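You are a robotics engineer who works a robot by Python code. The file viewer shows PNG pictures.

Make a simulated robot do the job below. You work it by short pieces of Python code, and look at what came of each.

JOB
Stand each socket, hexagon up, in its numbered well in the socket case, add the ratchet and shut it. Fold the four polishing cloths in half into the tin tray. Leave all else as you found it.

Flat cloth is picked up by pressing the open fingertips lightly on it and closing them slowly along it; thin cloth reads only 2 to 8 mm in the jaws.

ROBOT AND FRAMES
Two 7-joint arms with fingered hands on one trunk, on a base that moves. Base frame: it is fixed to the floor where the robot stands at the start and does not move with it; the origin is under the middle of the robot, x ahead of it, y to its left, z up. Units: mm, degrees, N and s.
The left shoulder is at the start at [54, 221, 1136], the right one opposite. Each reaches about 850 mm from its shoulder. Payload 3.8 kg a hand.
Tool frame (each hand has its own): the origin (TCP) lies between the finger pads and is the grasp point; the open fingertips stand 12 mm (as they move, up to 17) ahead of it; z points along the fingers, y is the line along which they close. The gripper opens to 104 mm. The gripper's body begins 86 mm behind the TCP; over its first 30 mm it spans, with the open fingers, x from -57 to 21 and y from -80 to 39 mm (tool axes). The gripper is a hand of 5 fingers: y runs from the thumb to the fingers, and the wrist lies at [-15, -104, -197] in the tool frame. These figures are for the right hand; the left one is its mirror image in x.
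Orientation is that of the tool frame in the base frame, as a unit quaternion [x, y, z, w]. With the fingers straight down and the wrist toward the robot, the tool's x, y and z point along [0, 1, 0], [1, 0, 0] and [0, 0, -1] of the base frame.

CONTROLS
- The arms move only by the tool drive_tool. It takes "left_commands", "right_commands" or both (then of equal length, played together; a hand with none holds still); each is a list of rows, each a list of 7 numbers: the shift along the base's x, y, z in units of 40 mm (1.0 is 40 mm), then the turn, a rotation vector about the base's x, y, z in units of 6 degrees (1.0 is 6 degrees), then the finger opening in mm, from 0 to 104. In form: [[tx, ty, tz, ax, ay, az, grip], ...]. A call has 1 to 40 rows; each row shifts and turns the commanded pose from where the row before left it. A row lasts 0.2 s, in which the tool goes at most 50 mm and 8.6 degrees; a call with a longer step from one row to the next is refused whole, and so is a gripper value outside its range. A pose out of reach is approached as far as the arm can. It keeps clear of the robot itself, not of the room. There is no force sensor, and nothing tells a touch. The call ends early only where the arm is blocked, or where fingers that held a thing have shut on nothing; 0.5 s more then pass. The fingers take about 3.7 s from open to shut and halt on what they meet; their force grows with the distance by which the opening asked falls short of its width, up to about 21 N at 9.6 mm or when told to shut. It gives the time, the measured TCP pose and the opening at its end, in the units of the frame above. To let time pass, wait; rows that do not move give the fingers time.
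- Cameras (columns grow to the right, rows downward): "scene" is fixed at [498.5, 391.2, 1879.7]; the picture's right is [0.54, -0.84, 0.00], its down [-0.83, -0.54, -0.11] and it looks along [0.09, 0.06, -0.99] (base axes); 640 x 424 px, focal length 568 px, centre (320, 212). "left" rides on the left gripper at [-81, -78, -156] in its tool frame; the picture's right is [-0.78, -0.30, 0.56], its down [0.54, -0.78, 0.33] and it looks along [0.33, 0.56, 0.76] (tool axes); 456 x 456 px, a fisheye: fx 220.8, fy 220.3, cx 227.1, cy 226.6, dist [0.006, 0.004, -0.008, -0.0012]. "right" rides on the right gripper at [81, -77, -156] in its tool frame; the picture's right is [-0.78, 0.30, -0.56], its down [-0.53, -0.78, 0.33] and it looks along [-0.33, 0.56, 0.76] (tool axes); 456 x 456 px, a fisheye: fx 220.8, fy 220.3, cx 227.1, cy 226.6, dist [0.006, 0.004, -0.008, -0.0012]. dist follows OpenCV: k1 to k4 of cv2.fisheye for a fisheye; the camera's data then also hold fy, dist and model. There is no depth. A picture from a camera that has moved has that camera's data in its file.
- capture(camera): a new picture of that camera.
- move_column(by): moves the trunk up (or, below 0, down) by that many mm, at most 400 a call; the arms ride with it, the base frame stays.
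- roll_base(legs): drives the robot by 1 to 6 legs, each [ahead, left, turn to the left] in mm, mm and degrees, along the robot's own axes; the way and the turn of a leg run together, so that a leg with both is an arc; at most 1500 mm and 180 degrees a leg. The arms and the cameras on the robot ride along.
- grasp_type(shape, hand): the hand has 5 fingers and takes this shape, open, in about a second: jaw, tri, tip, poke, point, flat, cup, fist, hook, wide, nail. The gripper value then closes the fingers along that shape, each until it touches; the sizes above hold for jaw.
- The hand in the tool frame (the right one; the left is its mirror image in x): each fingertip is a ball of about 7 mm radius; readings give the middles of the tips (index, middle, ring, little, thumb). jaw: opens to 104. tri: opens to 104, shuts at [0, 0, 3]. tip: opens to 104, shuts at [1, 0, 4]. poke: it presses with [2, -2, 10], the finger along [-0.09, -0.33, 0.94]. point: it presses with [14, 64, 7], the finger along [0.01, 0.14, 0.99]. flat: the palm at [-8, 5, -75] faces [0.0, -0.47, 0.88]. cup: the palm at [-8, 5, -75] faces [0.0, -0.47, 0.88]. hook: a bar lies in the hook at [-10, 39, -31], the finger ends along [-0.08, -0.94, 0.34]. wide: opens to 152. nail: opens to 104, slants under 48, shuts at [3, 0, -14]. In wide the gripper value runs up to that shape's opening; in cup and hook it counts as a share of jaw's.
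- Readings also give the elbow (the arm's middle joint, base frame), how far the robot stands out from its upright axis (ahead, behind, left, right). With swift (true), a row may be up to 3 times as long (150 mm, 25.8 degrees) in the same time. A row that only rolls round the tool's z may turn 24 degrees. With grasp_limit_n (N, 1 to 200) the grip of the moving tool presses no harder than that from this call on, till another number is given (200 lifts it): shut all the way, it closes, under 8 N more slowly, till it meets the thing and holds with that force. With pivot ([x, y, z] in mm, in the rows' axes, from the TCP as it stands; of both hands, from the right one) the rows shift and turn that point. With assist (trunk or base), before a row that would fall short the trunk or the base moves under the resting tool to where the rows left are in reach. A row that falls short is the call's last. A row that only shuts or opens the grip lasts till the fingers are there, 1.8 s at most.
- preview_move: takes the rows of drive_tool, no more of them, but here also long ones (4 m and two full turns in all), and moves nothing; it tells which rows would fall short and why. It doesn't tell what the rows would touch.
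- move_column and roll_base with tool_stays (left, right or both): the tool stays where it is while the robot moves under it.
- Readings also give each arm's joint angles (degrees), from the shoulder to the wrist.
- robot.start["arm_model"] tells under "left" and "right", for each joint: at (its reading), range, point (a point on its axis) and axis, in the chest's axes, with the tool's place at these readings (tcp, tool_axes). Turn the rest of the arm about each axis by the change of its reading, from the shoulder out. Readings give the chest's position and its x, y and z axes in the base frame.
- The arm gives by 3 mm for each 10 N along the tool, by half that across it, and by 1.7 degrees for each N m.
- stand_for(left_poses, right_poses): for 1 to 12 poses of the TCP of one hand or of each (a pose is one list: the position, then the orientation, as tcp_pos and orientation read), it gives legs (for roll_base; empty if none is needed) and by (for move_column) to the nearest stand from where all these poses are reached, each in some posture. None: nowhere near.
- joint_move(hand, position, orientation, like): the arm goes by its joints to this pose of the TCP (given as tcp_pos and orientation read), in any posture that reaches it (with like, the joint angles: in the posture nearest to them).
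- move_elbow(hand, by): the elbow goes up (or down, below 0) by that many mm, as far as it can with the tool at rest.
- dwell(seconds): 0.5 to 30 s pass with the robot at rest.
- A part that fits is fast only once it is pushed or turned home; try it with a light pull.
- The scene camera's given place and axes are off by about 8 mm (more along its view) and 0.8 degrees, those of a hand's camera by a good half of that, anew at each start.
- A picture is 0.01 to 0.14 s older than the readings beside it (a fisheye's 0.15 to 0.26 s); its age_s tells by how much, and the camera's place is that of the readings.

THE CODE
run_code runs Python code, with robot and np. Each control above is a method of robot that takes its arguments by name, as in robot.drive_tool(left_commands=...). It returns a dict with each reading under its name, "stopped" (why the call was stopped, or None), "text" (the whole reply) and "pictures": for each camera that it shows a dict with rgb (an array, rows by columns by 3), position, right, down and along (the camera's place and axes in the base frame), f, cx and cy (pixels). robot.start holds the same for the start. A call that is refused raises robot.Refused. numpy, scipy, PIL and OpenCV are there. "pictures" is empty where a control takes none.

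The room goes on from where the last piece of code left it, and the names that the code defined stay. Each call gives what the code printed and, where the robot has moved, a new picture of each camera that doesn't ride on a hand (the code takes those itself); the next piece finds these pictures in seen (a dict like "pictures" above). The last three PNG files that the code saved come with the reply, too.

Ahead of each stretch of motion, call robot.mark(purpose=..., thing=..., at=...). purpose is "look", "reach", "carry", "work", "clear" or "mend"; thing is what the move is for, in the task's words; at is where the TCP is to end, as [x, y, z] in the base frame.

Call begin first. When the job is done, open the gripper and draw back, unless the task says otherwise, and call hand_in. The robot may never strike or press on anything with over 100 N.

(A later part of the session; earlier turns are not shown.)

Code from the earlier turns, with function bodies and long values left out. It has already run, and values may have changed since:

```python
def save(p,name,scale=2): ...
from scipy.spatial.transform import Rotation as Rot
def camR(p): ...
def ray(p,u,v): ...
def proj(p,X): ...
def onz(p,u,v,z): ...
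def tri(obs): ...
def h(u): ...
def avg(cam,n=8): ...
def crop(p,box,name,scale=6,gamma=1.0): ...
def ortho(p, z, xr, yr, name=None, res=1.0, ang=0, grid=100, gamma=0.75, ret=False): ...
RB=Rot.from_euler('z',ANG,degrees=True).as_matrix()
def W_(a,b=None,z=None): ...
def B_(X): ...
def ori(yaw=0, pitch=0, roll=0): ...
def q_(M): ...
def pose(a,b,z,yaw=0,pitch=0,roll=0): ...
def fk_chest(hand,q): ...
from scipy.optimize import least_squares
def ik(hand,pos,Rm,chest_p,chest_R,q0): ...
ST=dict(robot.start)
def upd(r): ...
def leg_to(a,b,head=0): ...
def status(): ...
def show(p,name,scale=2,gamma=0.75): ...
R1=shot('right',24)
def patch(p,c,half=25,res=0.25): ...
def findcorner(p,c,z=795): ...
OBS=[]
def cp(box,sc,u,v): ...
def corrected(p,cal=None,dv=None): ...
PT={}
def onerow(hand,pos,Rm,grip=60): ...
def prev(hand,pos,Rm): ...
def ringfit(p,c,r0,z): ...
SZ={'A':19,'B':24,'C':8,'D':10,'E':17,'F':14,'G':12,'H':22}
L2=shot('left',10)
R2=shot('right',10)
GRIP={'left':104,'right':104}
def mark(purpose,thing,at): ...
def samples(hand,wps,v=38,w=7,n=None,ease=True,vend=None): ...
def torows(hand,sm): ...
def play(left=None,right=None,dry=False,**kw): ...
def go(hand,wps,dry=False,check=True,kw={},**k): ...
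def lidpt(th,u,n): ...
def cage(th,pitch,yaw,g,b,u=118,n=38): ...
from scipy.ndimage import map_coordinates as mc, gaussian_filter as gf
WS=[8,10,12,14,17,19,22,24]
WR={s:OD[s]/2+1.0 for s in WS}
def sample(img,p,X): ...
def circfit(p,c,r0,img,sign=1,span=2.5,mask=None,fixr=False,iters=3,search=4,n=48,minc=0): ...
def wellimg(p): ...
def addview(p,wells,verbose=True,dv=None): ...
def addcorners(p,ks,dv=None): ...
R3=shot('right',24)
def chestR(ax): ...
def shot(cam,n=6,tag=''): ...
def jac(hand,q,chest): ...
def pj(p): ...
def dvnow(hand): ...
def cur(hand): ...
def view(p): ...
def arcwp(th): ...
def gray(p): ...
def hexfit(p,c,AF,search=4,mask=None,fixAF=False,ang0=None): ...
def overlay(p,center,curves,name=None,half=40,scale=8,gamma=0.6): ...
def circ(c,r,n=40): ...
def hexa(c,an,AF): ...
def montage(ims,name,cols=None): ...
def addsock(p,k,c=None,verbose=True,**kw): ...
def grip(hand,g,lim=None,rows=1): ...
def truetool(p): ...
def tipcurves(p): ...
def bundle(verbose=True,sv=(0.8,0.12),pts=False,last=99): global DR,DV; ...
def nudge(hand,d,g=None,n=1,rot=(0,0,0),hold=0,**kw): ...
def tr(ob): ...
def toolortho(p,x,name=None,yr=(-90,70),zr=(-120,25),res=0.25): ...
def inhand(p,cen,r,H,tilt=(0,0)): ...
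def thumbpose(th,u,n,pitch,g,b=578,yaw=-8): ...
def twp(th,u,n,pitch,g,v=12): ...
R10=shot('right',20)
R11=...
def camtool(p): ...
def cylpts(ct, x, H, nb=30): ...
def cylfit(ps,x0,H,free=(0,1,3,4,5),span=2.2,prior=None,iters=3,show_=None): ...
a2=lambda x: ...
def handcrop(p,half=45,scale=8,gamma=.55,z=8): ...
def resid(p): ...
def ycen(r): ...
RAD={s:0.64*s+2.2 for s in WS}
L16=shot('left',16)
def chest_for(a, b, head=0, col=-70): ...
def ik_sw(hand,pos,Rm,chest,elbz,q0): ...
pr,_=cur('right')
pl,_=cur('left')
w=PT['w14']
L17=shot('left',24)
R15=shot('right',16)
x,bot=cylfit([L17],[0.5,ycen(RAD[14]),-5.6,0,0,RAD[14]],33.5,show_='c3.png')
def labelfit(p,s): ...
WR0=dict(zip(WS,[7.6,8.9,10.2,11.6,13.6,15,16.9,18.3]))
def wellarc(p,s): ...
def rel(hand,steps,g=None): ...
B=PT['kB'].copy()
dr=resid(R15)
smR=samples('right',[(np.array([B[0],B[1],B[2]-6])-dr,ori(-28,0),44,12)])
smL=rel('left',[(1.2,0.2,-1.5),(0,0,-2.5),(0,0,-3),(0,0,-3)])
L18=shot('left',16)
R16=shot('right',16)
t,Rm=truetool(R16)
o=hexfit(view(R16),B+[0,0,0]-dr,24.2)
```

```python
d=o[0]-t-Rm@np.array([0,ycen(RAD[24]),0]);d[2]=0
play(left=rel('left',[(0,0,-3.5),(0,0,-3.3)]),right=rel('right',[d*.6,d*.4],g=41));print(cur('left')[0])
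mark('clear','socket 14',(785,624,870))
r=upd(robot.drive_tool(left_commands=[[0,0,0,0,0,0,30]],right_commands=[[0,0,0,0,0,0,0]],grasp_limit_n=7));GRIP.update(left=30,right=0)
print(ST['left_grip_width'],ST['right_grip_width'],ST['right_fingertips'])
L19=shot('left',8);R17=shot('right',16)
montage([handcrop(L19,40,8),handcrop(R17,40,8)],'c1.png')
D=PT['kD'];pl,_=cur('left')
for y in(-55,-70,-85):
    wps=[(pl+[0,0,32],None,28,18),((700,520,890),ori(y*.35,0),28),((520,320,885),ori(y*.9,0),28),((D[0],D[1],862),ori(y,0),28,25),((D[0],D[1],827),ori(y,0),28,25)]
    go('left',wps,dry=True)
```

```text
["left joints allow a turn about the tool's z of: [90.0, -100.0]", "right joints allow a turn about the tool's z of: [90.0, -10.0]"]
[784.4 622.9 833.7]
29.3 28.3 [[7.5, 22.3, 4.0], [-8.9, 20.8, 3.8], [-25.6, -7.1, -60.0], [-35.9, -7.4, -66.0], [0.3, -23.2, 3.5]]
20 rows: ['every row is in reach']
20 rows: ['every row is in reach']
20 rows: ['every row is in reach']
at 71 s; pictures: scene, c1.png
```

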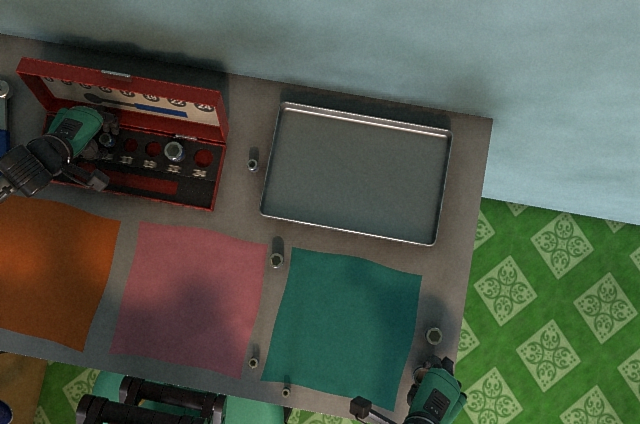

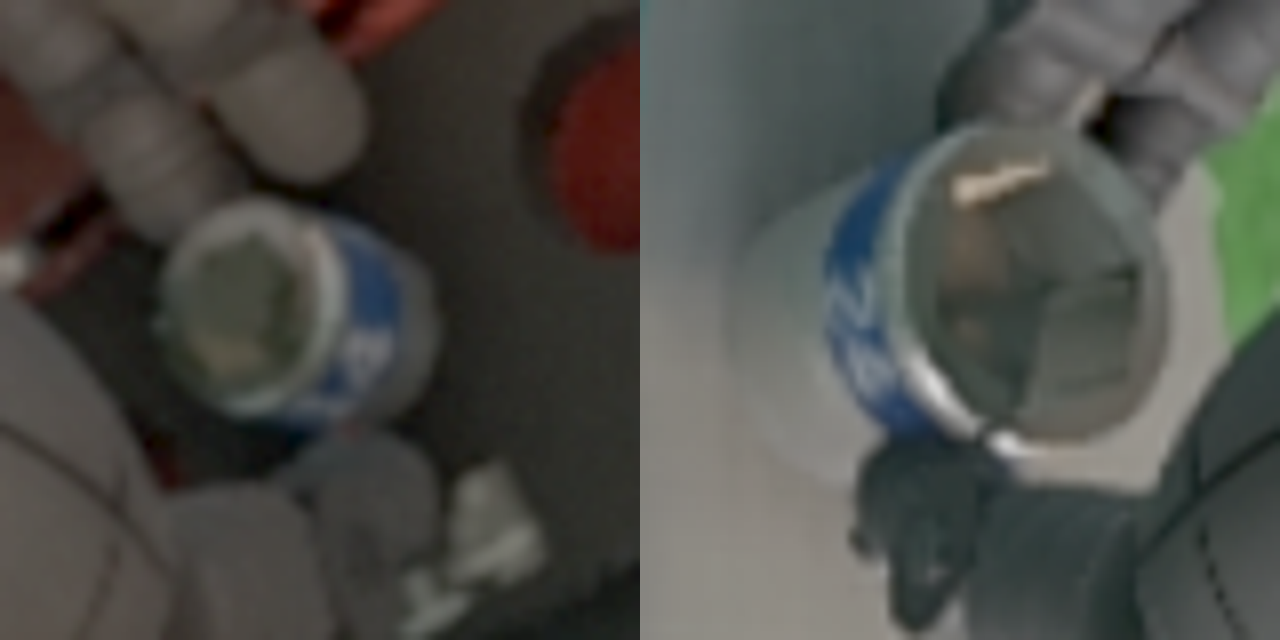

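```python
OBS[:]=[o for o in OBS if not(o[1] in('kH','kF','kB') and False)]
mark('reach','socket 10',(D[0],D[1],827))
y=-65
go('left',[(pl+[0,0,32],None,28,18),((700,520,890),ori(y*.35,0),28),((520,320,885),ori(y*.9,0),28),((D[0],D[1],858),ori(y,0),28,25)]);status()
L20=shot('left',20);show(L20,'c1.png')
addsock(L20,'D');addsock(L20,'C');addcorners(L20,'g_nl g_nr p_nr p_nl g_fr')
bundle(last=2);print(PT['kD'],PT['kC'],truetool(L20)[0],resid(L20))
```

```text
19 rows: ['every row is in reach']
["left joints allow a turn about the tool's z of: [110.0, -60.0]"]
t 75.1 base [111.3 489.5] -0.2 chest [ 156.6  487.7 1066.2] bow 14.5
left [434.3 268.2 860.6] yaw/pitch/roll [-65.5   0.2  -0.3] grip 28.1 tri q [ 84.4  -0.1 -77.6 111.8  51.1 -79.6  40.2] elb [471.6 679.  962. ]
right [467.7 -35.  829.9] yaw/pitch/roll [-28.3  -0.1  -0.7] grip 28.9 tri q [ 114.4  128.  -101.1  130.  -118.    60.5 -144.1] elb [  40.2   19.  1024.1]
D 51 left [434.6 271.5 832.4] [ 0.4  9.4 16.3]
C 51 left [395.8 203.4 828.6] [ 0.7  8.1 15.5]
code10:12: RuntimeWarning: invalid value encountered in divide
  d=cin-cout; f=((ch-cout)@d)/(d@d)
numpy/_core/fromnumeric.py:3860: RuntimeWarning: Mean of empty slice.
  return _methods._mean(a, axis=axis, dtype=dtype,
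numpy/_core/_methods.py:136: RuntimeWarning: invalid value encountered in divide
  ret = um.true_divide(
no p_nl [nan nan]
scene [ 4.35  5.8   8.29  0.33 -0.84 -0.44] 
left [-1.78 -5.76  3.34  0.03 -0.11 -0.22] [-0.2  -0.22 -0.19 -0.46 -0.52 -0.12  0.18]
right [-0.82 -3.74  2.14  0.01  0.16 -0.32] [ 0.28  0.01  0.    0.17  0.41 -0.06  0.16]
46 right rms 0.11 [ 1.19  3.    3.05  0.49 -0.41  0.08] res [-0.08  0.27  1.78  0.02 -0.04 -0.02] []
51 left rms 0.12 [ 2.63 -1.43 -1.76  0.13 -0.11  0.42] res [ 0.56 -0.53  0.53 -0.04 -0.02 -0.09] []
[436.  270.3 830.5] [396.1 202.7 828.6] [436.9 266.8 858.8] [ 0.6 -0.5  0.5]
at 75 s; pictures: scene, c1.png
```

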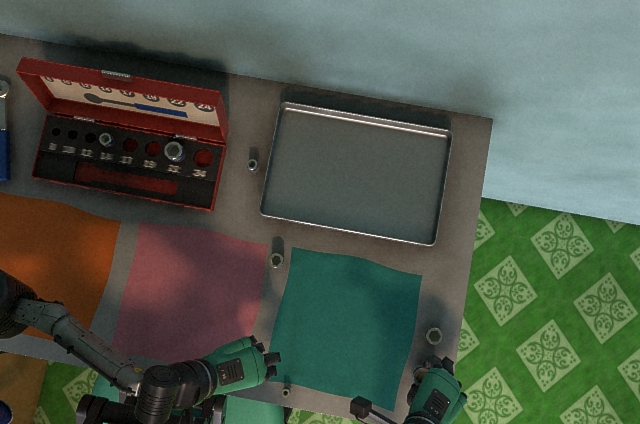

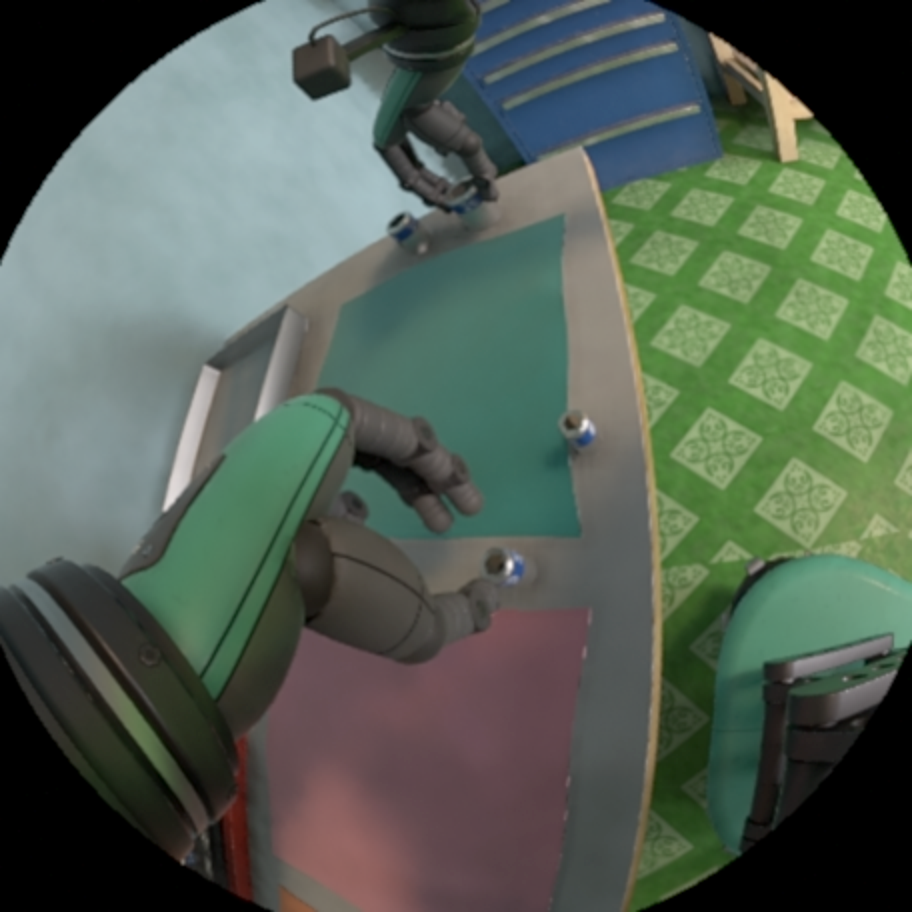

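```python
def pick_down(hand,k,yaw,z,hov,g):
    c=PT['k'+k].copy();dr=resid(hov);Rm=ori(yaw,0);s=SZ[k]
    tgt=np.array([c[0],c[1],z])-B_(Rm@np.array([0,ycen(RAD[s]),0]))-dr
    mark('reach',f'socket {s}',tgt)
    go(hand,[(tgt,Rm,g,12)],check=False)
    p=shot(hand,16);t,Rt=truetool(p);o=hexfit(view(p),c-dr,s+.2,search=3);print(a2(o[0]),np.round(o[1:],2),'in tool',a2(Rt.T@(o[0]-t)),'want y',ycen(RAD[s]))
    d=o[0]-t-Rt@np.array([0,ycen(RAD[s]),0]);d[2]=0
    overlay(view(p),t,tipcurves(p)+[(circ(o[0],RAD[s]),'yellow'),(circ([*o[0][:2],801.7-dr[2]],RAD[s]),'cyan'),(hexa(*o[:3]),'red')],'c1.png',half=40,scale=9)
    print('shift',a2(d),'tool',a2(t));return p,d
L21,d=pick_down('left','D',-65,827.2,L20,25)
```

```text
["left joints allow a turn about the tool's z of: [120.0, -80.0]"]
[436.47 271.53 829.92] [ 0.4 10.  14.4] in tool [ 0.26  1.55 -3.33] want y 1.487615980490843
shift [0.27 0.06 0.  ] tool [435.56 272.81 826.6 ]
at 76 s; pictures: scene, c1.png
```

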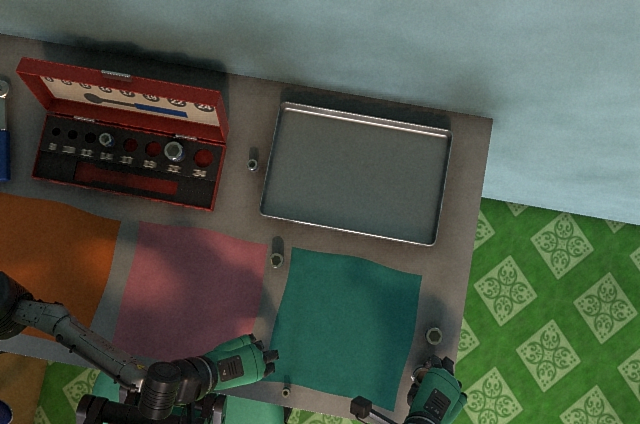

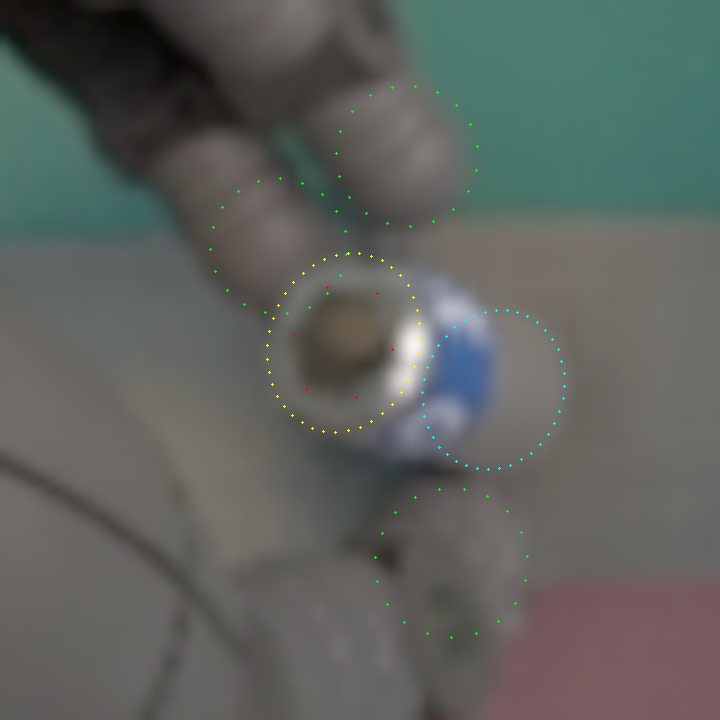

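```python
TZ=801.7
def carry_to_well(hand,s,H,pre,mid,yaw):
    t=truetool(pre)[0]+resid(HOV[hand]);zb=t[2]-TZ
    w=PT[f'w{s}'];Rm=ori(yaw,0);hv=w+[0,0,4.5+zb]-B_(Rm@np.array([0.5 if hand=='left' else -0.5,ycen(RAD[s]),0]))
    p,_=cur(hand);mark('carry',f'socket {s}',hv-[0,0,16])
    go(hand,[(p+[0,0,28],None,0,14)]+mid+[(hv+[-8,0,22],Rm,0),(hv,Rm,0,12)])
    return zb
def align(hand,s,H,zb,wells,labels,cor='',tilt0=(0,0)):
    p=shot(hand,24)
    x,bot=cylfit([p],[0.5 if hand=='left' else -0.5,ycen(RAD[s]),zb-H,*tilt0,WR0[s]-.4],H,show_='c1.png')
    if wells: addview(p,wells)
    print([labelfit(p,k) for k in labels])
    if cor: addcorners(p,cor)
    bundle(verbose=False);print('res',a2(B_(DR[p['id']][:3])))
    t,Rm=truetool(p);wa=wellarc(p,s);b=t+Rm@bot
    tp=p['tips'][[0,1,4]];cc=least_squares(lambda v:np.linalg.norm(tp[:,:2]-v[:2],axis=1)-v[2],[0,0,15]).x
    print('cyl',a2(x),'at tips',a2(x[:2]+(bot[:2]-x[:2])*(3.5-x[2])/H),'tips circle',a2(cc))
    print('bottom',a2(b),'well',a2(PT[f'w{s}']),'arc',None if wa is None else (a2(wa[0]),round(wa[2],2),wa[3]),'axis',a2(np.degrees((Rm@Rot.from_rotvec(np.radians([x[3],x[4],0])).as_matrix())[:2,2])))
    tgt=PT[f'w{s}'] if wa is None else (PT[f'w{s}']*.5+wa[0]*.5)
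    print('correction',a2(tgt-b));return p,tgt-b
HOV={'left':L20,'right':R15}
grip('left',0,6);L22=shot('left',10)
zb=carry_to_well('left',10,29.3,L22,[((540,400,885),ori(-50,0),0),((700,630,888),ori(-15,0),0)],-3)
L23,d=align('left',10,29.3,zb,[12,17,19],[14,17,19,22],'o_fr')
montage([handcrop(L22,35,9),handcrop(L23,35,9)],'c2.png');show(L23,'c3.png')
```

```text
grip 12.5 [[-9.1, 10.7, 3.6], [7.6, 10.9, 3.8], [25.4, -6.9, -60.2], [34.9, -7.8, -65.9], [-0.2, -13.5, 2.0]] t 78.0
21 rows: ['every row is in reach']
["left joints allow a turn about the tool's z of: [90.0, -110.0]"]
54 12 [786.9 660.7 814.8] [10.8  0.2 48. ]
54 17 [786.7 581.5 814.8] [14.   0.1 48. ]
54 19 [786.6 536.3 814.8] [15.3  0.1 48. ]
[(array([-0.2,  0. , -0.9]), np.float64(11.9), 0.06), (array([-0.3,  0.3, -1. ]), np.float64(13.8), 0.04), (array([-0.3,  0.7, -1. ]), np.float64(15.1), 0.05), (array([-0.3,  0.9, -1.1]), np.float64(17.1), 0.05)]
res [-0.59 -0.1   1.18]
cyl [ 0.45  3.53 27.84  6.35  0.08  7.69] at tips [0.41 6.22] tips circle [-0.68  0.17 14.22]
bottom [782.82 700.67 819.39] well [785.89 697.65 814.79] arc ('[785.77 696.85 814.79]', 0.1, 20) axis [-6.42  0.9 ]
correction [ 3.01 -3.42 -4.61]
at 83 s; pictures: scene, c1.png, c2.png, c3.png
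```

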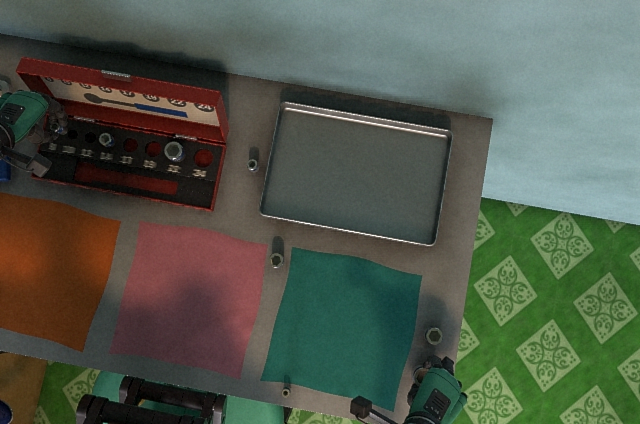

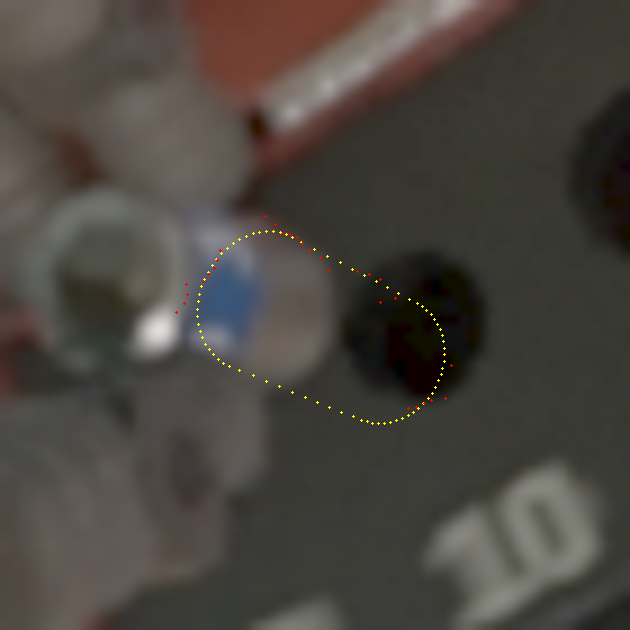

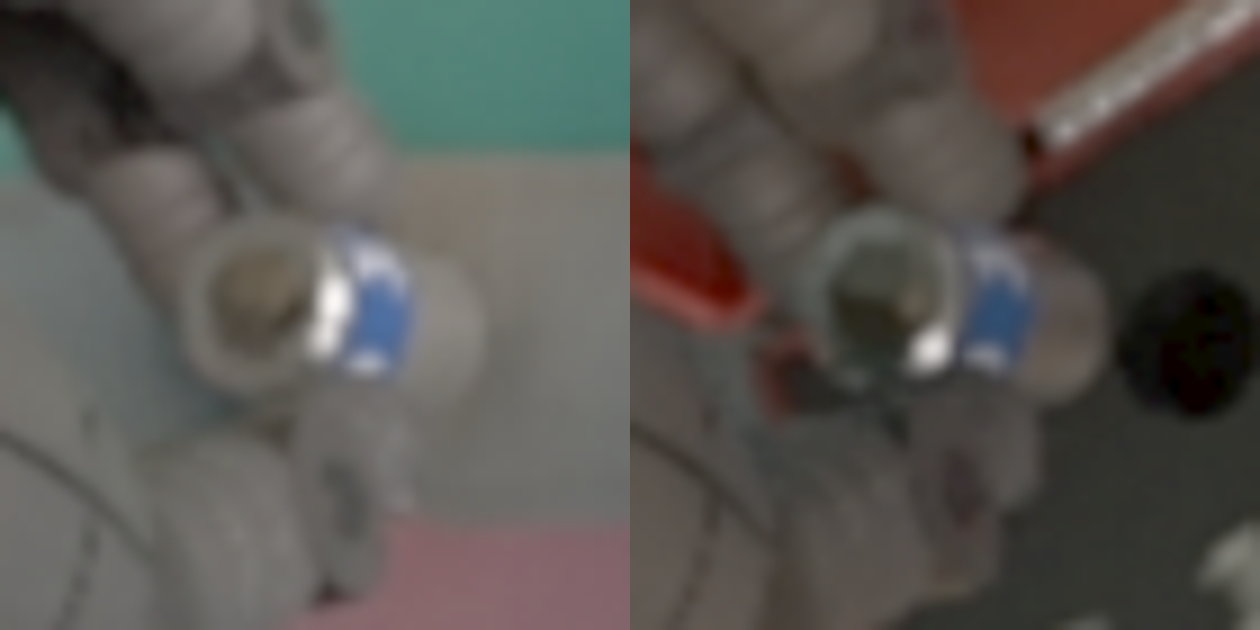

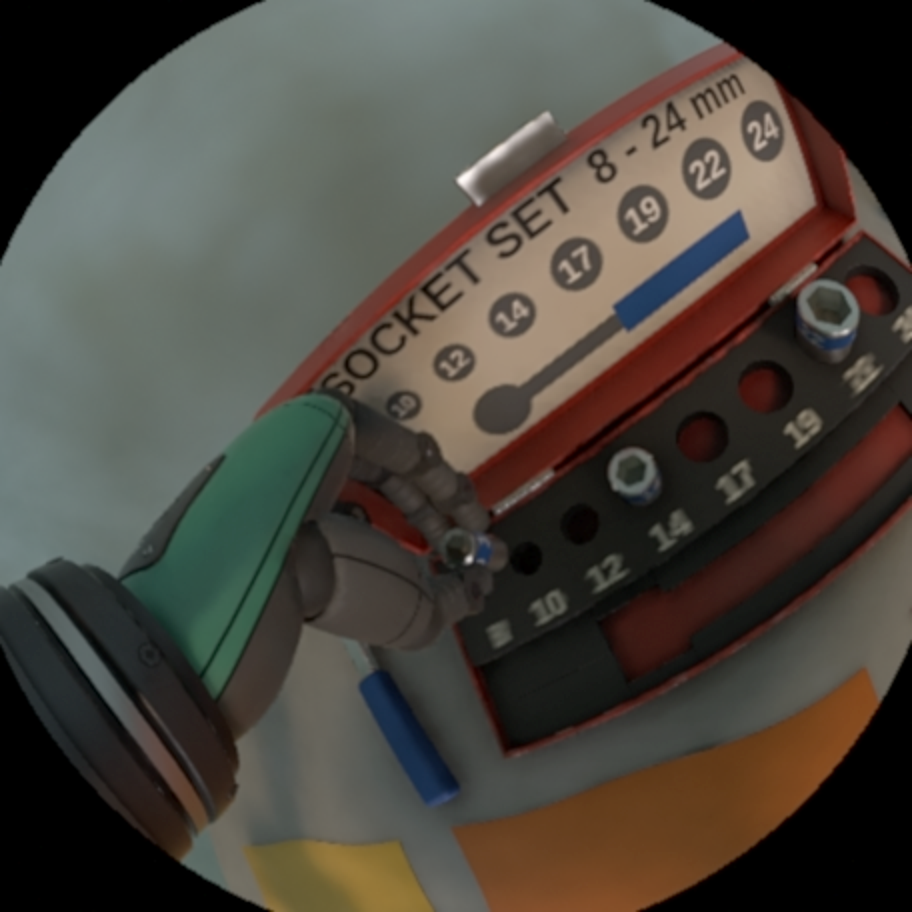

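```python
def resid(p): return B_(DR[p['id']][:3]) if p['id'] in DR else np.zeros(3)
def tz(): return PT['p_fl'][2]-0.8
print(tz(),{k:round(PT['k'+k][2]-tz(),1) for k in SZ},PT['w10'][2]-tz())
zb=(truetool(L22)[0]+resid(L20))[2]-tz();print(zb)
addview(L23,[10]);bundle(verbose=False)
x,bot=cylfit([L23],[0,1,zb-30.8,0,0,8.5],30.8,show_='c1.png');t,Rm=truetool(L23)
print(a2(x),a2(bot),a2(t+Rm@bot),a2(PT['w10']),L23['tips'][[0,1,4]])
```

```text
799.2060403055884 {'A': np.float64(36.6), 'B': np.float64(39.8), 'C': np.float64(29.6), 'D': np.float64(31.4), 'E': np.float64(35.7), 'F': np.float64(34.1), 'G': np.float64(32.8), 'H': np.float64(38.1)} 15.581732680625919
28.089411499745324
54 10 [787.  696.  814.8] [ 9.4  0.1 48. ]
[ 1.79  0.87 -2.71 -2.41 -2.55  8.68] [ 0.42  2.16 28.03] [784.55 700.32 848.44] [785.96 697.58 814.71] [[ -9.   11.7   4.4]
 [  9.5  10.1   3.4]
 [  0.4 -14.    2.7]]
at 83 s; pictures: c1.png
```

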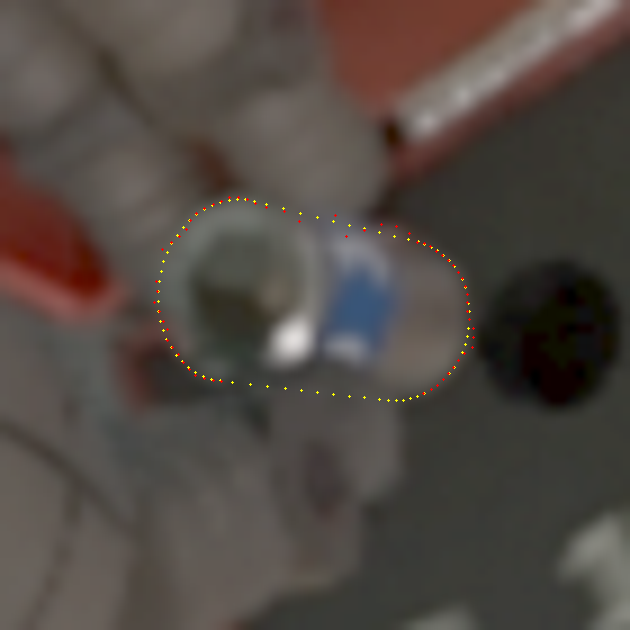

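```python
def approach(hand,p,x,bot,w,clear=4.0,frac=1.0):
    t,Rm=truetool(p);ax=Rm@Rot.from_rotvec(np.radians([x[3],x[4],0])).as_matrix()[:,2]
    rv=np.cross(ax,[0,0,-1.])*frac;Rn=Rot.from_rotvec(rv).as_matrix()@Rm
    tn=np.array(w)+[0,0,clear]-Rn@bot
    pc,Rc=cur(hand)
    return pc+(tn-t),RB@Rot.from_rotvec(rv).as_matrix()@RB.T@Rc
tg,Rn=approach('left',L23,x,bot,PT['w10'])
go('left',[(tg,Rn,0,12)],check=False)
def align(hand,s,H,zb,wells,labels,cor='',x0=None):
    p=shot(hand,24)
    if x0 is None: x0=[0.8 if hand=='left' else -0.5,ycen(RAD[s]),zb-H,-1.5,0,WR0[s]-.4]
    x,bot=cylfit([p],x0,H,show_='c1.png')
    if wells: addview(p,wells,verbose=False)
    lf=[labelfit(p,k) for k in labels];print([l[2] for l in lf])
    if cor: addcorners(p,cor)
    bundle(verbose=False);print('res',a2(resid(p)),'tz',round(tz(),1))
    t,Rm=truetool(p);wa=wellarc(p,s);b=t+Rm@bot
    tp=p['tips'][[0,1,4]];cc=least_squares(lambda v:np.linalg.norm(tp[:,:2]-v[:2],axis=1)-v[2],[0,0,15]).x
    print('cyl',a2(x),'at tips',a2(x[:2]+(bot[:2]-x[:2])*(3.5-x[2])/H),'tips circle',a2(cc))
    print('bottom',a2(b),'well',a2(PT[f'w{s}']),'arc',None if wa is None else (a2(wa[0]),round(wa[2],2),wa[3]),'axis',a2(np.degrees((Rm@Rot.from_rotvec(np.radians([x[3],x[4],0])).as_matrix())[:2,2])))
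    tgt=PT[f'w{s}'] if wa is None else (PT[f'w{s}']*.6+wa[0]*.4)
    print('correction',a2(tgt-b));return p,tgt-b,x,bot
L24,d,x,bot=align('left',10,30.8,zb,[12,17,19],[14,17,19,22],'o_fr',x0=x)
```

```text
["left joints allow a turn about the tool's z of: [80.0, -100.0]"]
[0.05, 0.05, 0.04, 0.04]
res [-0.24  0.04  2.21] tz 799.3
cyl [ 1.14  0.66 -2.71 -3.43 -1.08  8.86] at tips [1.03 1.03] tips circle [-0.68  0.17 14.22]
bottom [786.47 696.85 819.84] well [786.24 697.49 814.62] arc ('[785.92 697.45 814.62]', 0.11, 17) axis [1.17 1.01]
correction [-0.36  0.62 -5.22]
at 84 s; pictures: scene, c1.png
```

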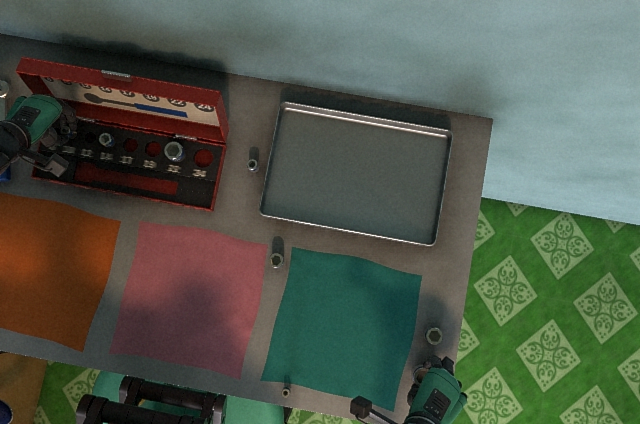

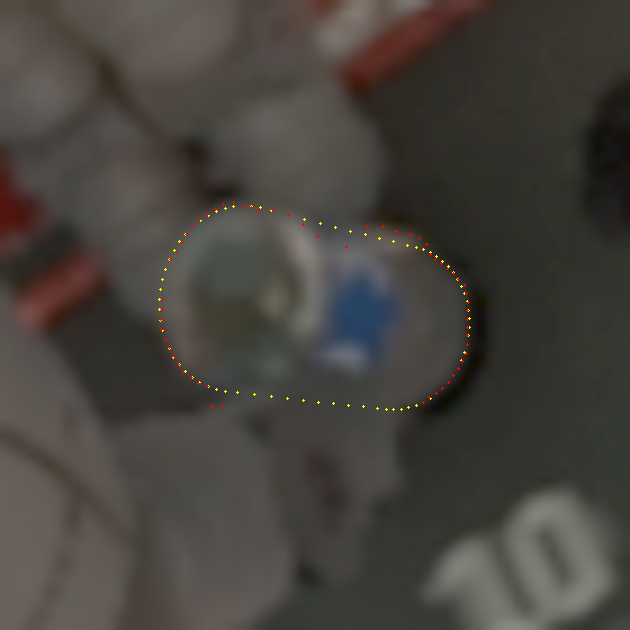

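```python
def enter(hand,p,d,depth=4.8):
    dz=d[2]-depth
    play(**{hand:rel(hand,[(d[0],d[1],-1.2)]+[(0,0,(dz+1.2)/3)]*3)})
    q=shot(hand,16);montage([handcrop(p,35,9),handcrop(q,35,9)],'c1.png');print('dz told',a2(B_(q['tcp']-p['tcp'])),'asked',round(dz,1),q['tips'][[0,1,4]]);return q
L25=enter('left',L24,d)
```

```text
["left joints allow a turn about the tool's z of: [90.0, -110.0]"]
dz told [ 0.11  1.58 -9.3 ] asked -10.0 [[ -9.   11.7   4.4]
 [  9.5  10.1   3.4]
 [  0.4 -14.    2.7]]
at 85 s; pictures: scene, c1.png
```

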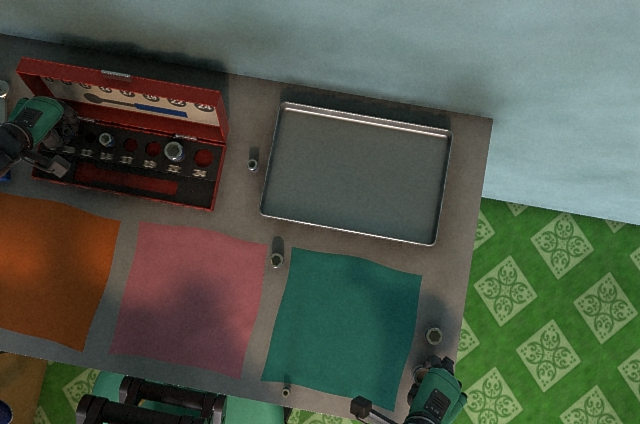

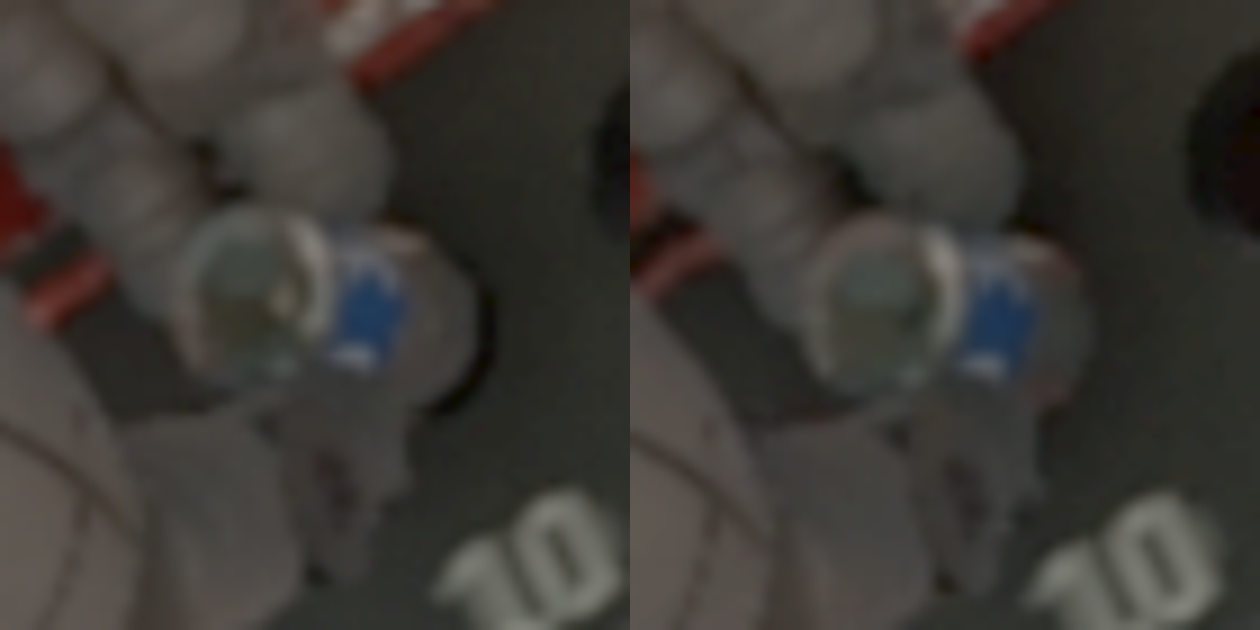

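```python
def seat_release(hand,s,dz,g):
    play(**{hand:rel(hand,[(0,0,dz/2)]*2)})
    mark('clear',f'socket {s}',cur(hand)[0]+[0,0,32]);grip(hand,g)
    q=shot(hand,8);return q
L26=seat_release('left',10,-7.2,25)
C=PT['kC'];pl,_=cur('left');y=-68
mark('reach','socket 8',(C[0],C[1],824))
go('left',[(pl+[0,0,32],None,24,18),((700,580,888),ori(y*.3,0),24),((500,290,880),ori(y*.9,0),24),((C[0],C[1],854),ori(y,0),24,25)]);status()
L27=shot('left',20);show(L27,'c1.png');handcrop(L26).save('c2.png')
addsock(L27,'C');addcorners(L27,'g_nl g_nr p_nr g_fr')
bundle(last=2);print(PT['kC'],tz(),truetool(L27)[0],resid(L27))
```

```text
["left joints allow a turn about the tool's z of: [80.0, -100.0]"]
grip 25.1 [[-9.1, 19.3, 4.2], [8.9, 20.3, 4.2], [25.1, -8.0, -57.3], [36.7, -8.6, -62.7], [-0.8, -19.7, 2.9]] t 87.3
22 rows: ['every row is in reach']
["left joints allow a turn about the tool's z of: [80.0, -20.0]"]
t 92.1 base [111.3 489.5] -0.2 chest [ 156.3  487.4 1066.2] bow 14.5
left [395.1 200.4 857.1] yaw/pitch/roll [-68.3   0.1  -0.1] grip 24.7 tri q [ 99.7 -12.5 -88.  100.9  58.8 -68.   49.4] elb [ 472.8  616.  1034.3]
right [467.9 -35.4 830.1] yaw/pitch/roll [-28.3  -0.1  -0.7] grip 28.1 tri q [ 114.4  127.9 -101.1  129.9 -118.    60.6 -144.1] elb [  41.4   18.6 1023.9]
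C 58 left [394.5 200.4 828.9] [ 0.7  6.7 16.2]
no g_nl None
no g_fr None
scene [ 4.8   5.63  7.54  0.32 -0.83 -0.42] 
left [-1.98 -5.37  3.45  0.09 -0.07 -0.33] [-0.16 -0.18 -0.17 -0.35 -0.53 -0.2   0.24]
right [-0.93 -3.79  2.3  -0.01  0.19 -0.34] [ 0.25  0.04  0.03  0.19  0.39 -0.06  0.15]
55 left rms 0.38 [ 0.19  1.89 -1.23  0.14  0.23  0.4 ] res [-0.21 -0.08  2.23 -0.28 -0.01 -0.1 ] [('o_fr', [-1.3, 0.6])]
58 left rms 0.27 [ 2.93  0.19 -1.73 -0.07 -0.27  0.62] res [ 0.63  0.91 -0.1  -0.16  0.01  0.15] []
[395.8 201.9 827.7] 798.6982401238992 [398.  200.6 855.4] [ 0.6  0.9 -0.1]
at 92 s; pictures: scene, c1.png, c2.png
```

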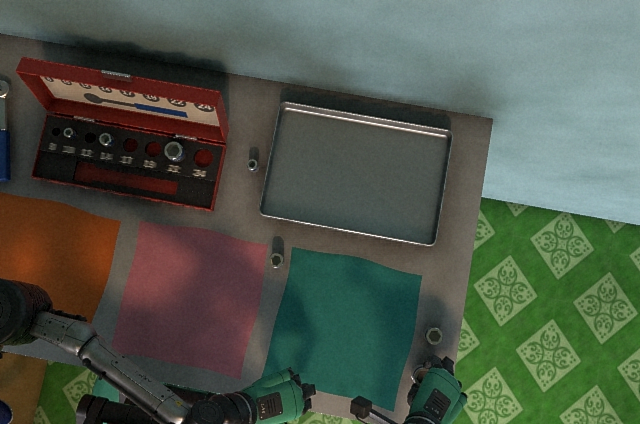

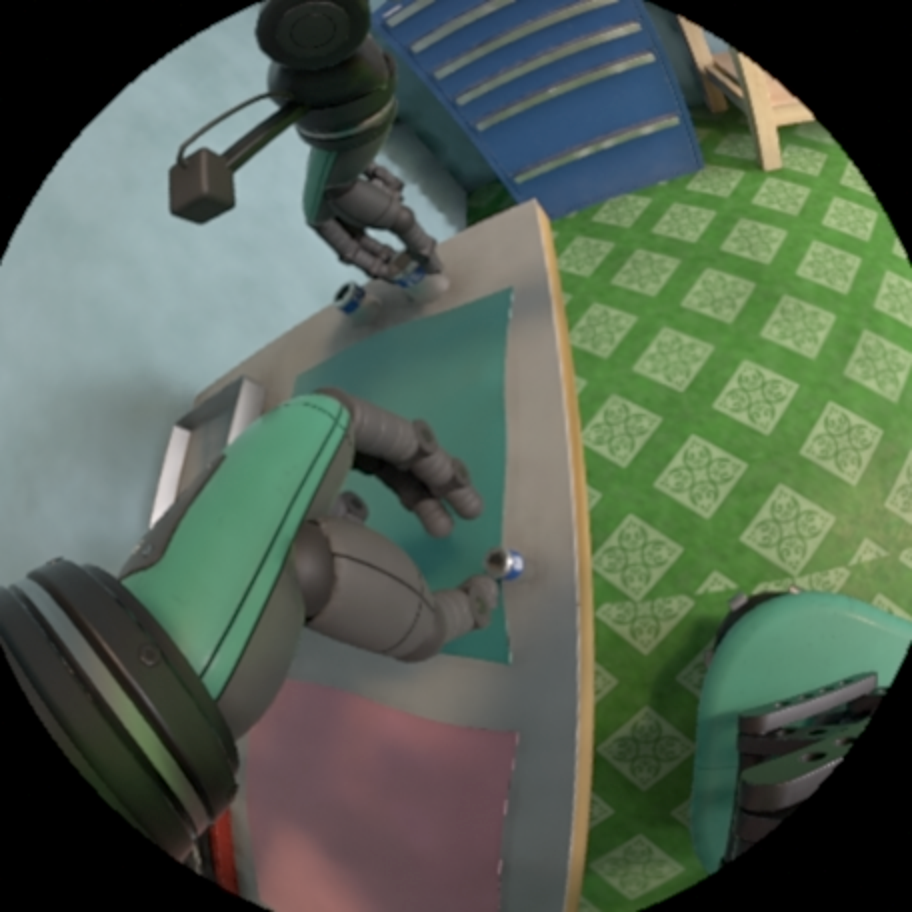

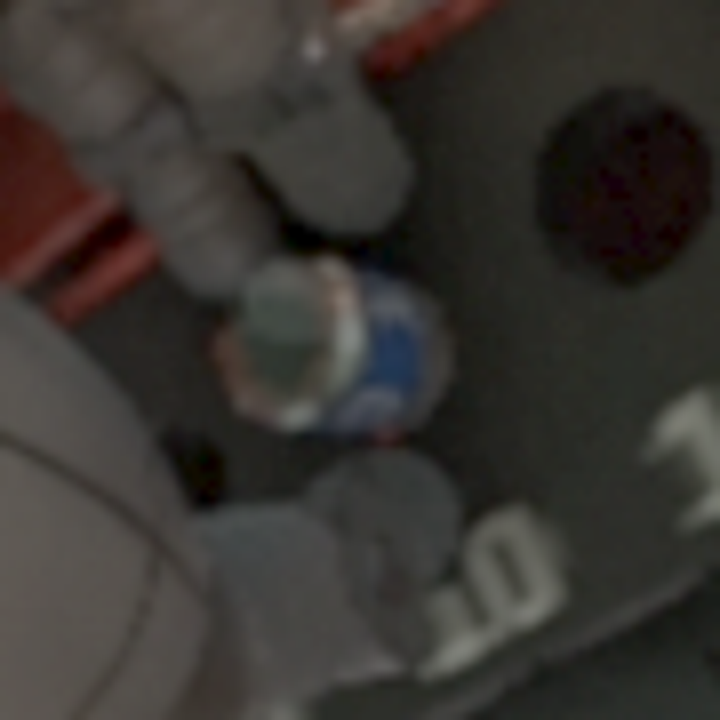

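```python
def pick_down(hand,k,yaw,below,hov,g):
    c=PT['k'+k].copy();dr=resid(hov);Rm=ori(yaw,0);s=SZ[k]
    tgt=np.array([c[0],c[1],c[2]-below])-B_(Rm@np.array([0,ycen(RAD[s]),0]))-dr
    mark('reach',f'socket {s}',tgt)
    go(hand,[(tgt,Rm,g,12)],check=False)
    p=shot(hand,16);t,Rt=truetool(p);o=hexfit(view(p),c-dr,s+.2,search=3);print(a2(o[0]),np.round(o[1:],2),'in tool',a2(Rt.T@(o[0]-t)),'want y',ycen(RAD[s]))
    d=o[0]-t-Rt@np.array([0,ycen(RAD[s]),0]);d[2]=0
    overlay(view(p),t,tipcurves(p)+[(circ(o[0],RAD[s]),'yellow'),(circ([*o[0][:2],tz()-dr[2]],RAD[s]),'cyan'),(hexa(*o[:3]),'red')],'c1.png',half=40,scale=9)
    print('shift',a2(d),'tool',a2(t),'zb',t[2]+dr[2]-tz(),'H',c[2]-tz());return p,d
L28,d=pick_down('left','C',-68,3.2,L27,22)
```

```text
["left joints allow a turn about the tool's z of: [80.0, -20.0]"]
[396.47 204.27 827.82] [ 0.5  7.4 19.6] in tool [ 1.97 -0.16 -3.91] want y 1.6661369201703984
shift [1.17 2.45 0.  ] tool [394.67 203.37 823.92] zb 25.12204884398875 H 29.01696719875929
at 93 s; pictures: scene, c1.png
```

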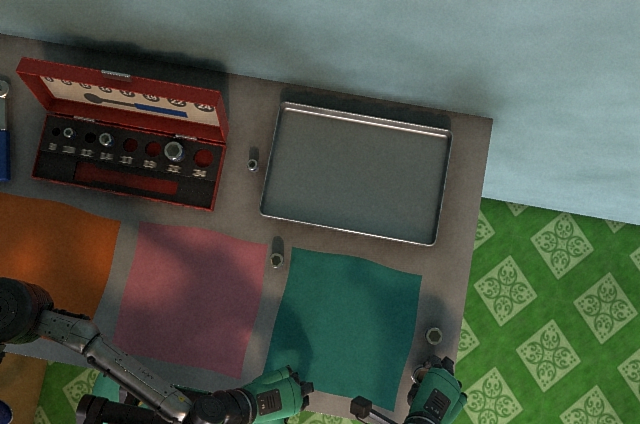

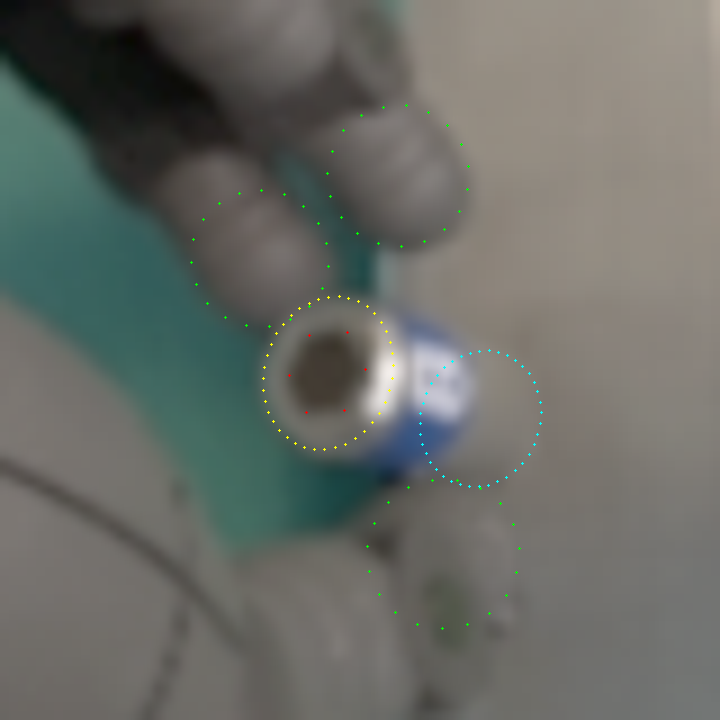

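```python
nudge('left',(0.8,2.3,0));grip('left',0,5)
L29=shot('left',16);zb=(truetool(L29)[0]+resid(L27))[2]-tz();print(zb)
montage([handcrop(L28,35,9),handcrop(L29,35,9)],'c1.png')
```

```text
left true [395.3 205.5 824.4] grip 22.6 t 94.1
grip 8.2 [[-8.1, 8.7, 4.0], [9.2, 10.9, 2.8], [24.9, -7.3, -60.8], [36.4, -7.4, -65.5], [-0.2, -10.8, 1.7]] t 95.6
25.3227050195419
at 96 s; pictures: scene, c1.png
```

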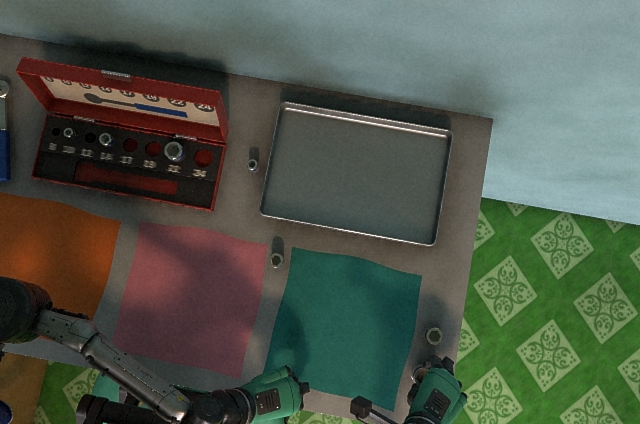

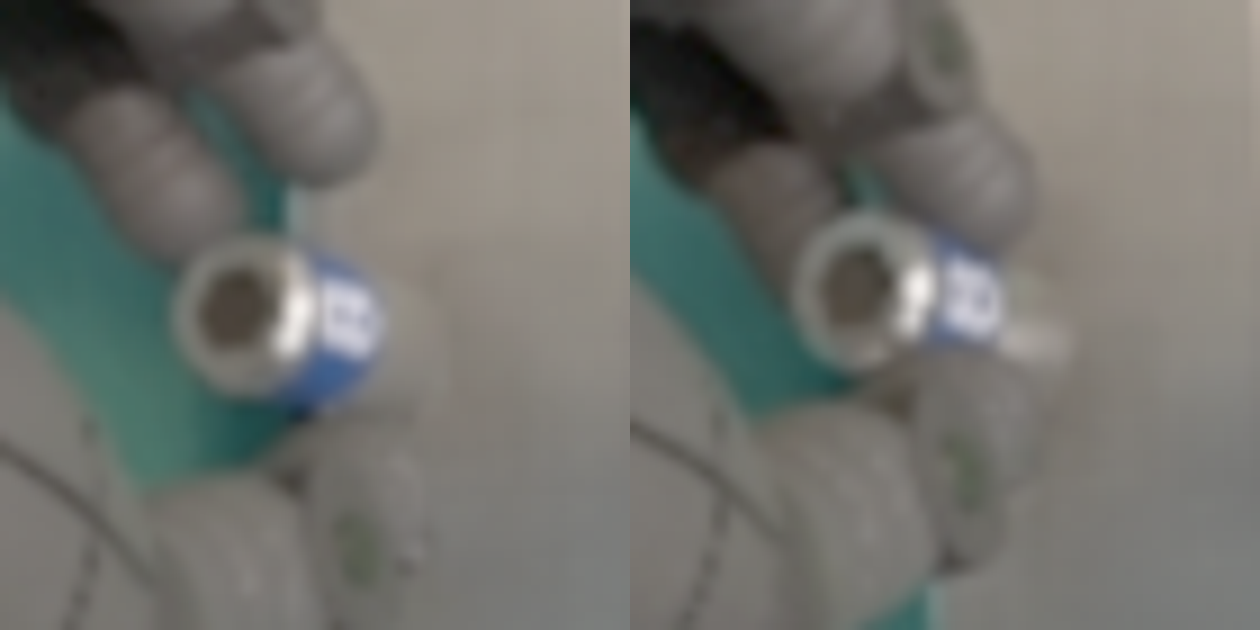

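```python
def carry_to_well(hand,s,zb,mid,yaw,clear=6,off=None):
    w=PT[f'w{s}'];Rm=ori(yaw,0)
    off=[0.5 if hand=='left' else -0.5,ycen(RAD[s])+.5,0] if off is None else off
    hv=w+[0,0,clear+zb]-B_(Rm@np.array(off))
    p,_=cur(hand);mark('carry',f'socket {s}',hv-[0,0,clear+12])
    go(hand,[(p+[0,0,28],None,0,14)]+mid+[(hv+[-8,0,22],Rm,0),(hv,Rm,0,12)])
carry_to_well('left',8,zb,[((520,370,882),ori(-52,0),0),((700,660,888),ori(-15,0),0)],-4,off=[1.5,2.2,0])
L30,d,x,bot=align('left',8,29,zb,[12,17],[12,14,17,19],'o_fr',x0=[2,1.5,zb-29,-1,0,7.3])
show(L30,'c2.png')
```

```text
24 rows: ['every row is in reach']
["left joints allow a turn about the tool's z of: [90.0, -120.0]"]
[0.07, 0.06, 0.04, 0.04]
no o_fr [nan nan]
res [-0.31  0.57  1.88] tz 798.7
cyl [ 2.97  3.02 -3.68  3.32 -1.74  7.06] at tips [2.76 2.6 ] tips circle [ 1.06  0.71 13.04]
bottom [783.   734.66 821.12] well [785.72 730.28 814.04] arc ('[785.74 729.66 814.04]', 0.07, 20) axis [-3.33 -1.17]
correction [ 2.72 -4.63 -7.08]
at 101 s; pictures: scene, c1.png, c2.png
```

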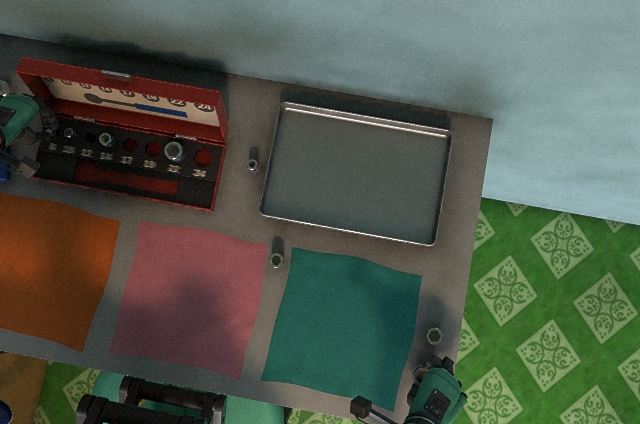

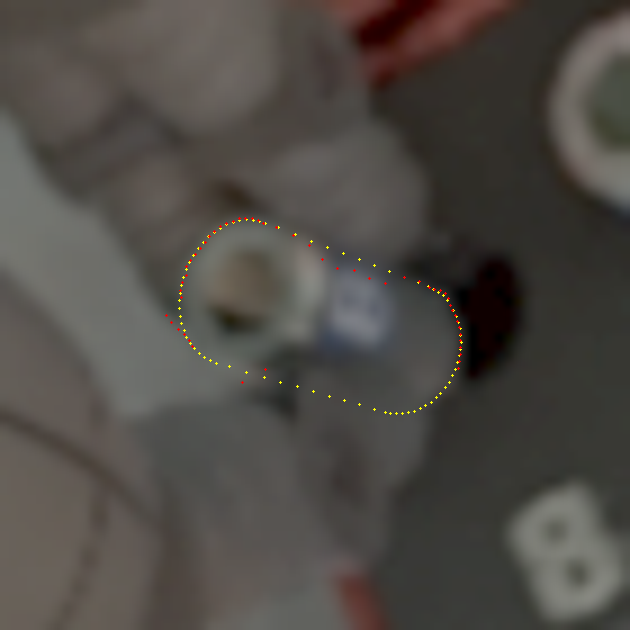

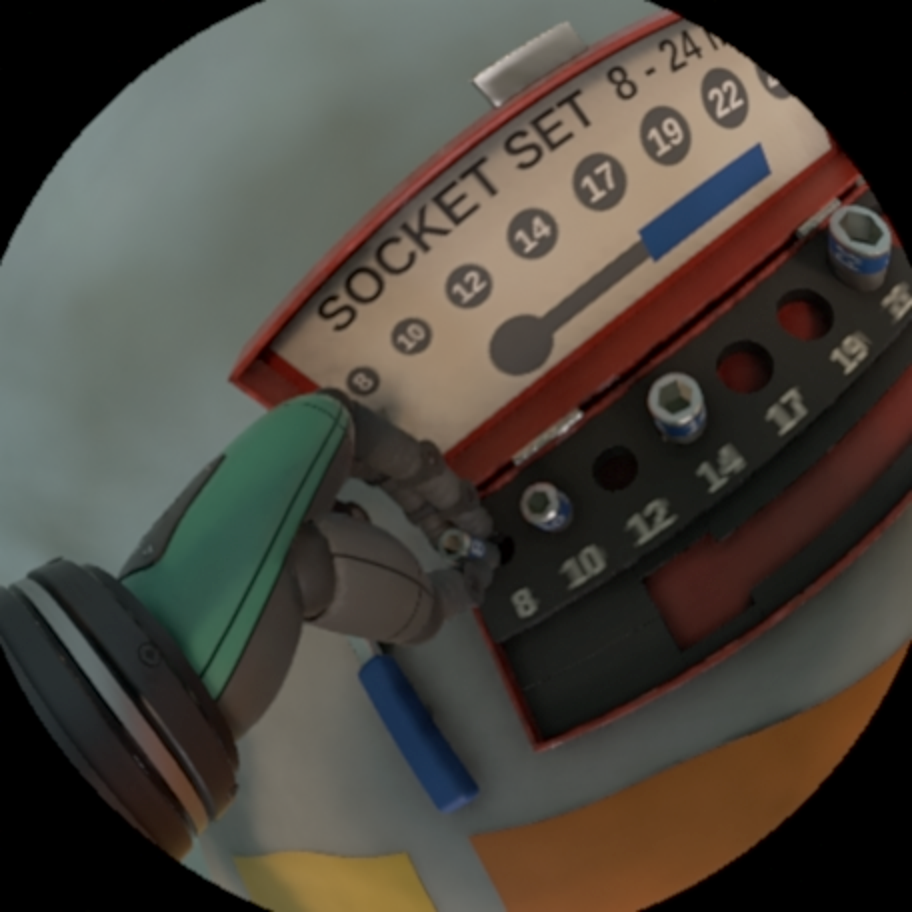

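```python
tg,Rn=approach('left',L30,x,bot,PT['w8']*.6+wellarc(L30,8)[0]*.4,clear=3.5,frac=0.8)
go('left',[(tg,Rn,0,4)],check=False)
L31,d,x,bot=align('left',8,29,zb,[12,17],[12,14,17,19],'',x0=x)
```

```text
["left joints allow a turn about the tool's z of: [90.0, -120.0]"]
[0.05, 0.06, 0.04, 0.03]
res [-0.41  0.22 -0.18] tz 798.7
cyl [ 2.54  2.25 -3.68  3.47 -0.45  7.14] at tips [2.49 1.81] tips circle [ 1.06  0.71 13.04]
bottom [785.29 729.99 815.23] well [785.76 730.25 813.97] arc None axis [-0.86  0.79]
correction [ 0.47  0.25 -1.26]
at 102 s; pictures: scene, c1.png
```

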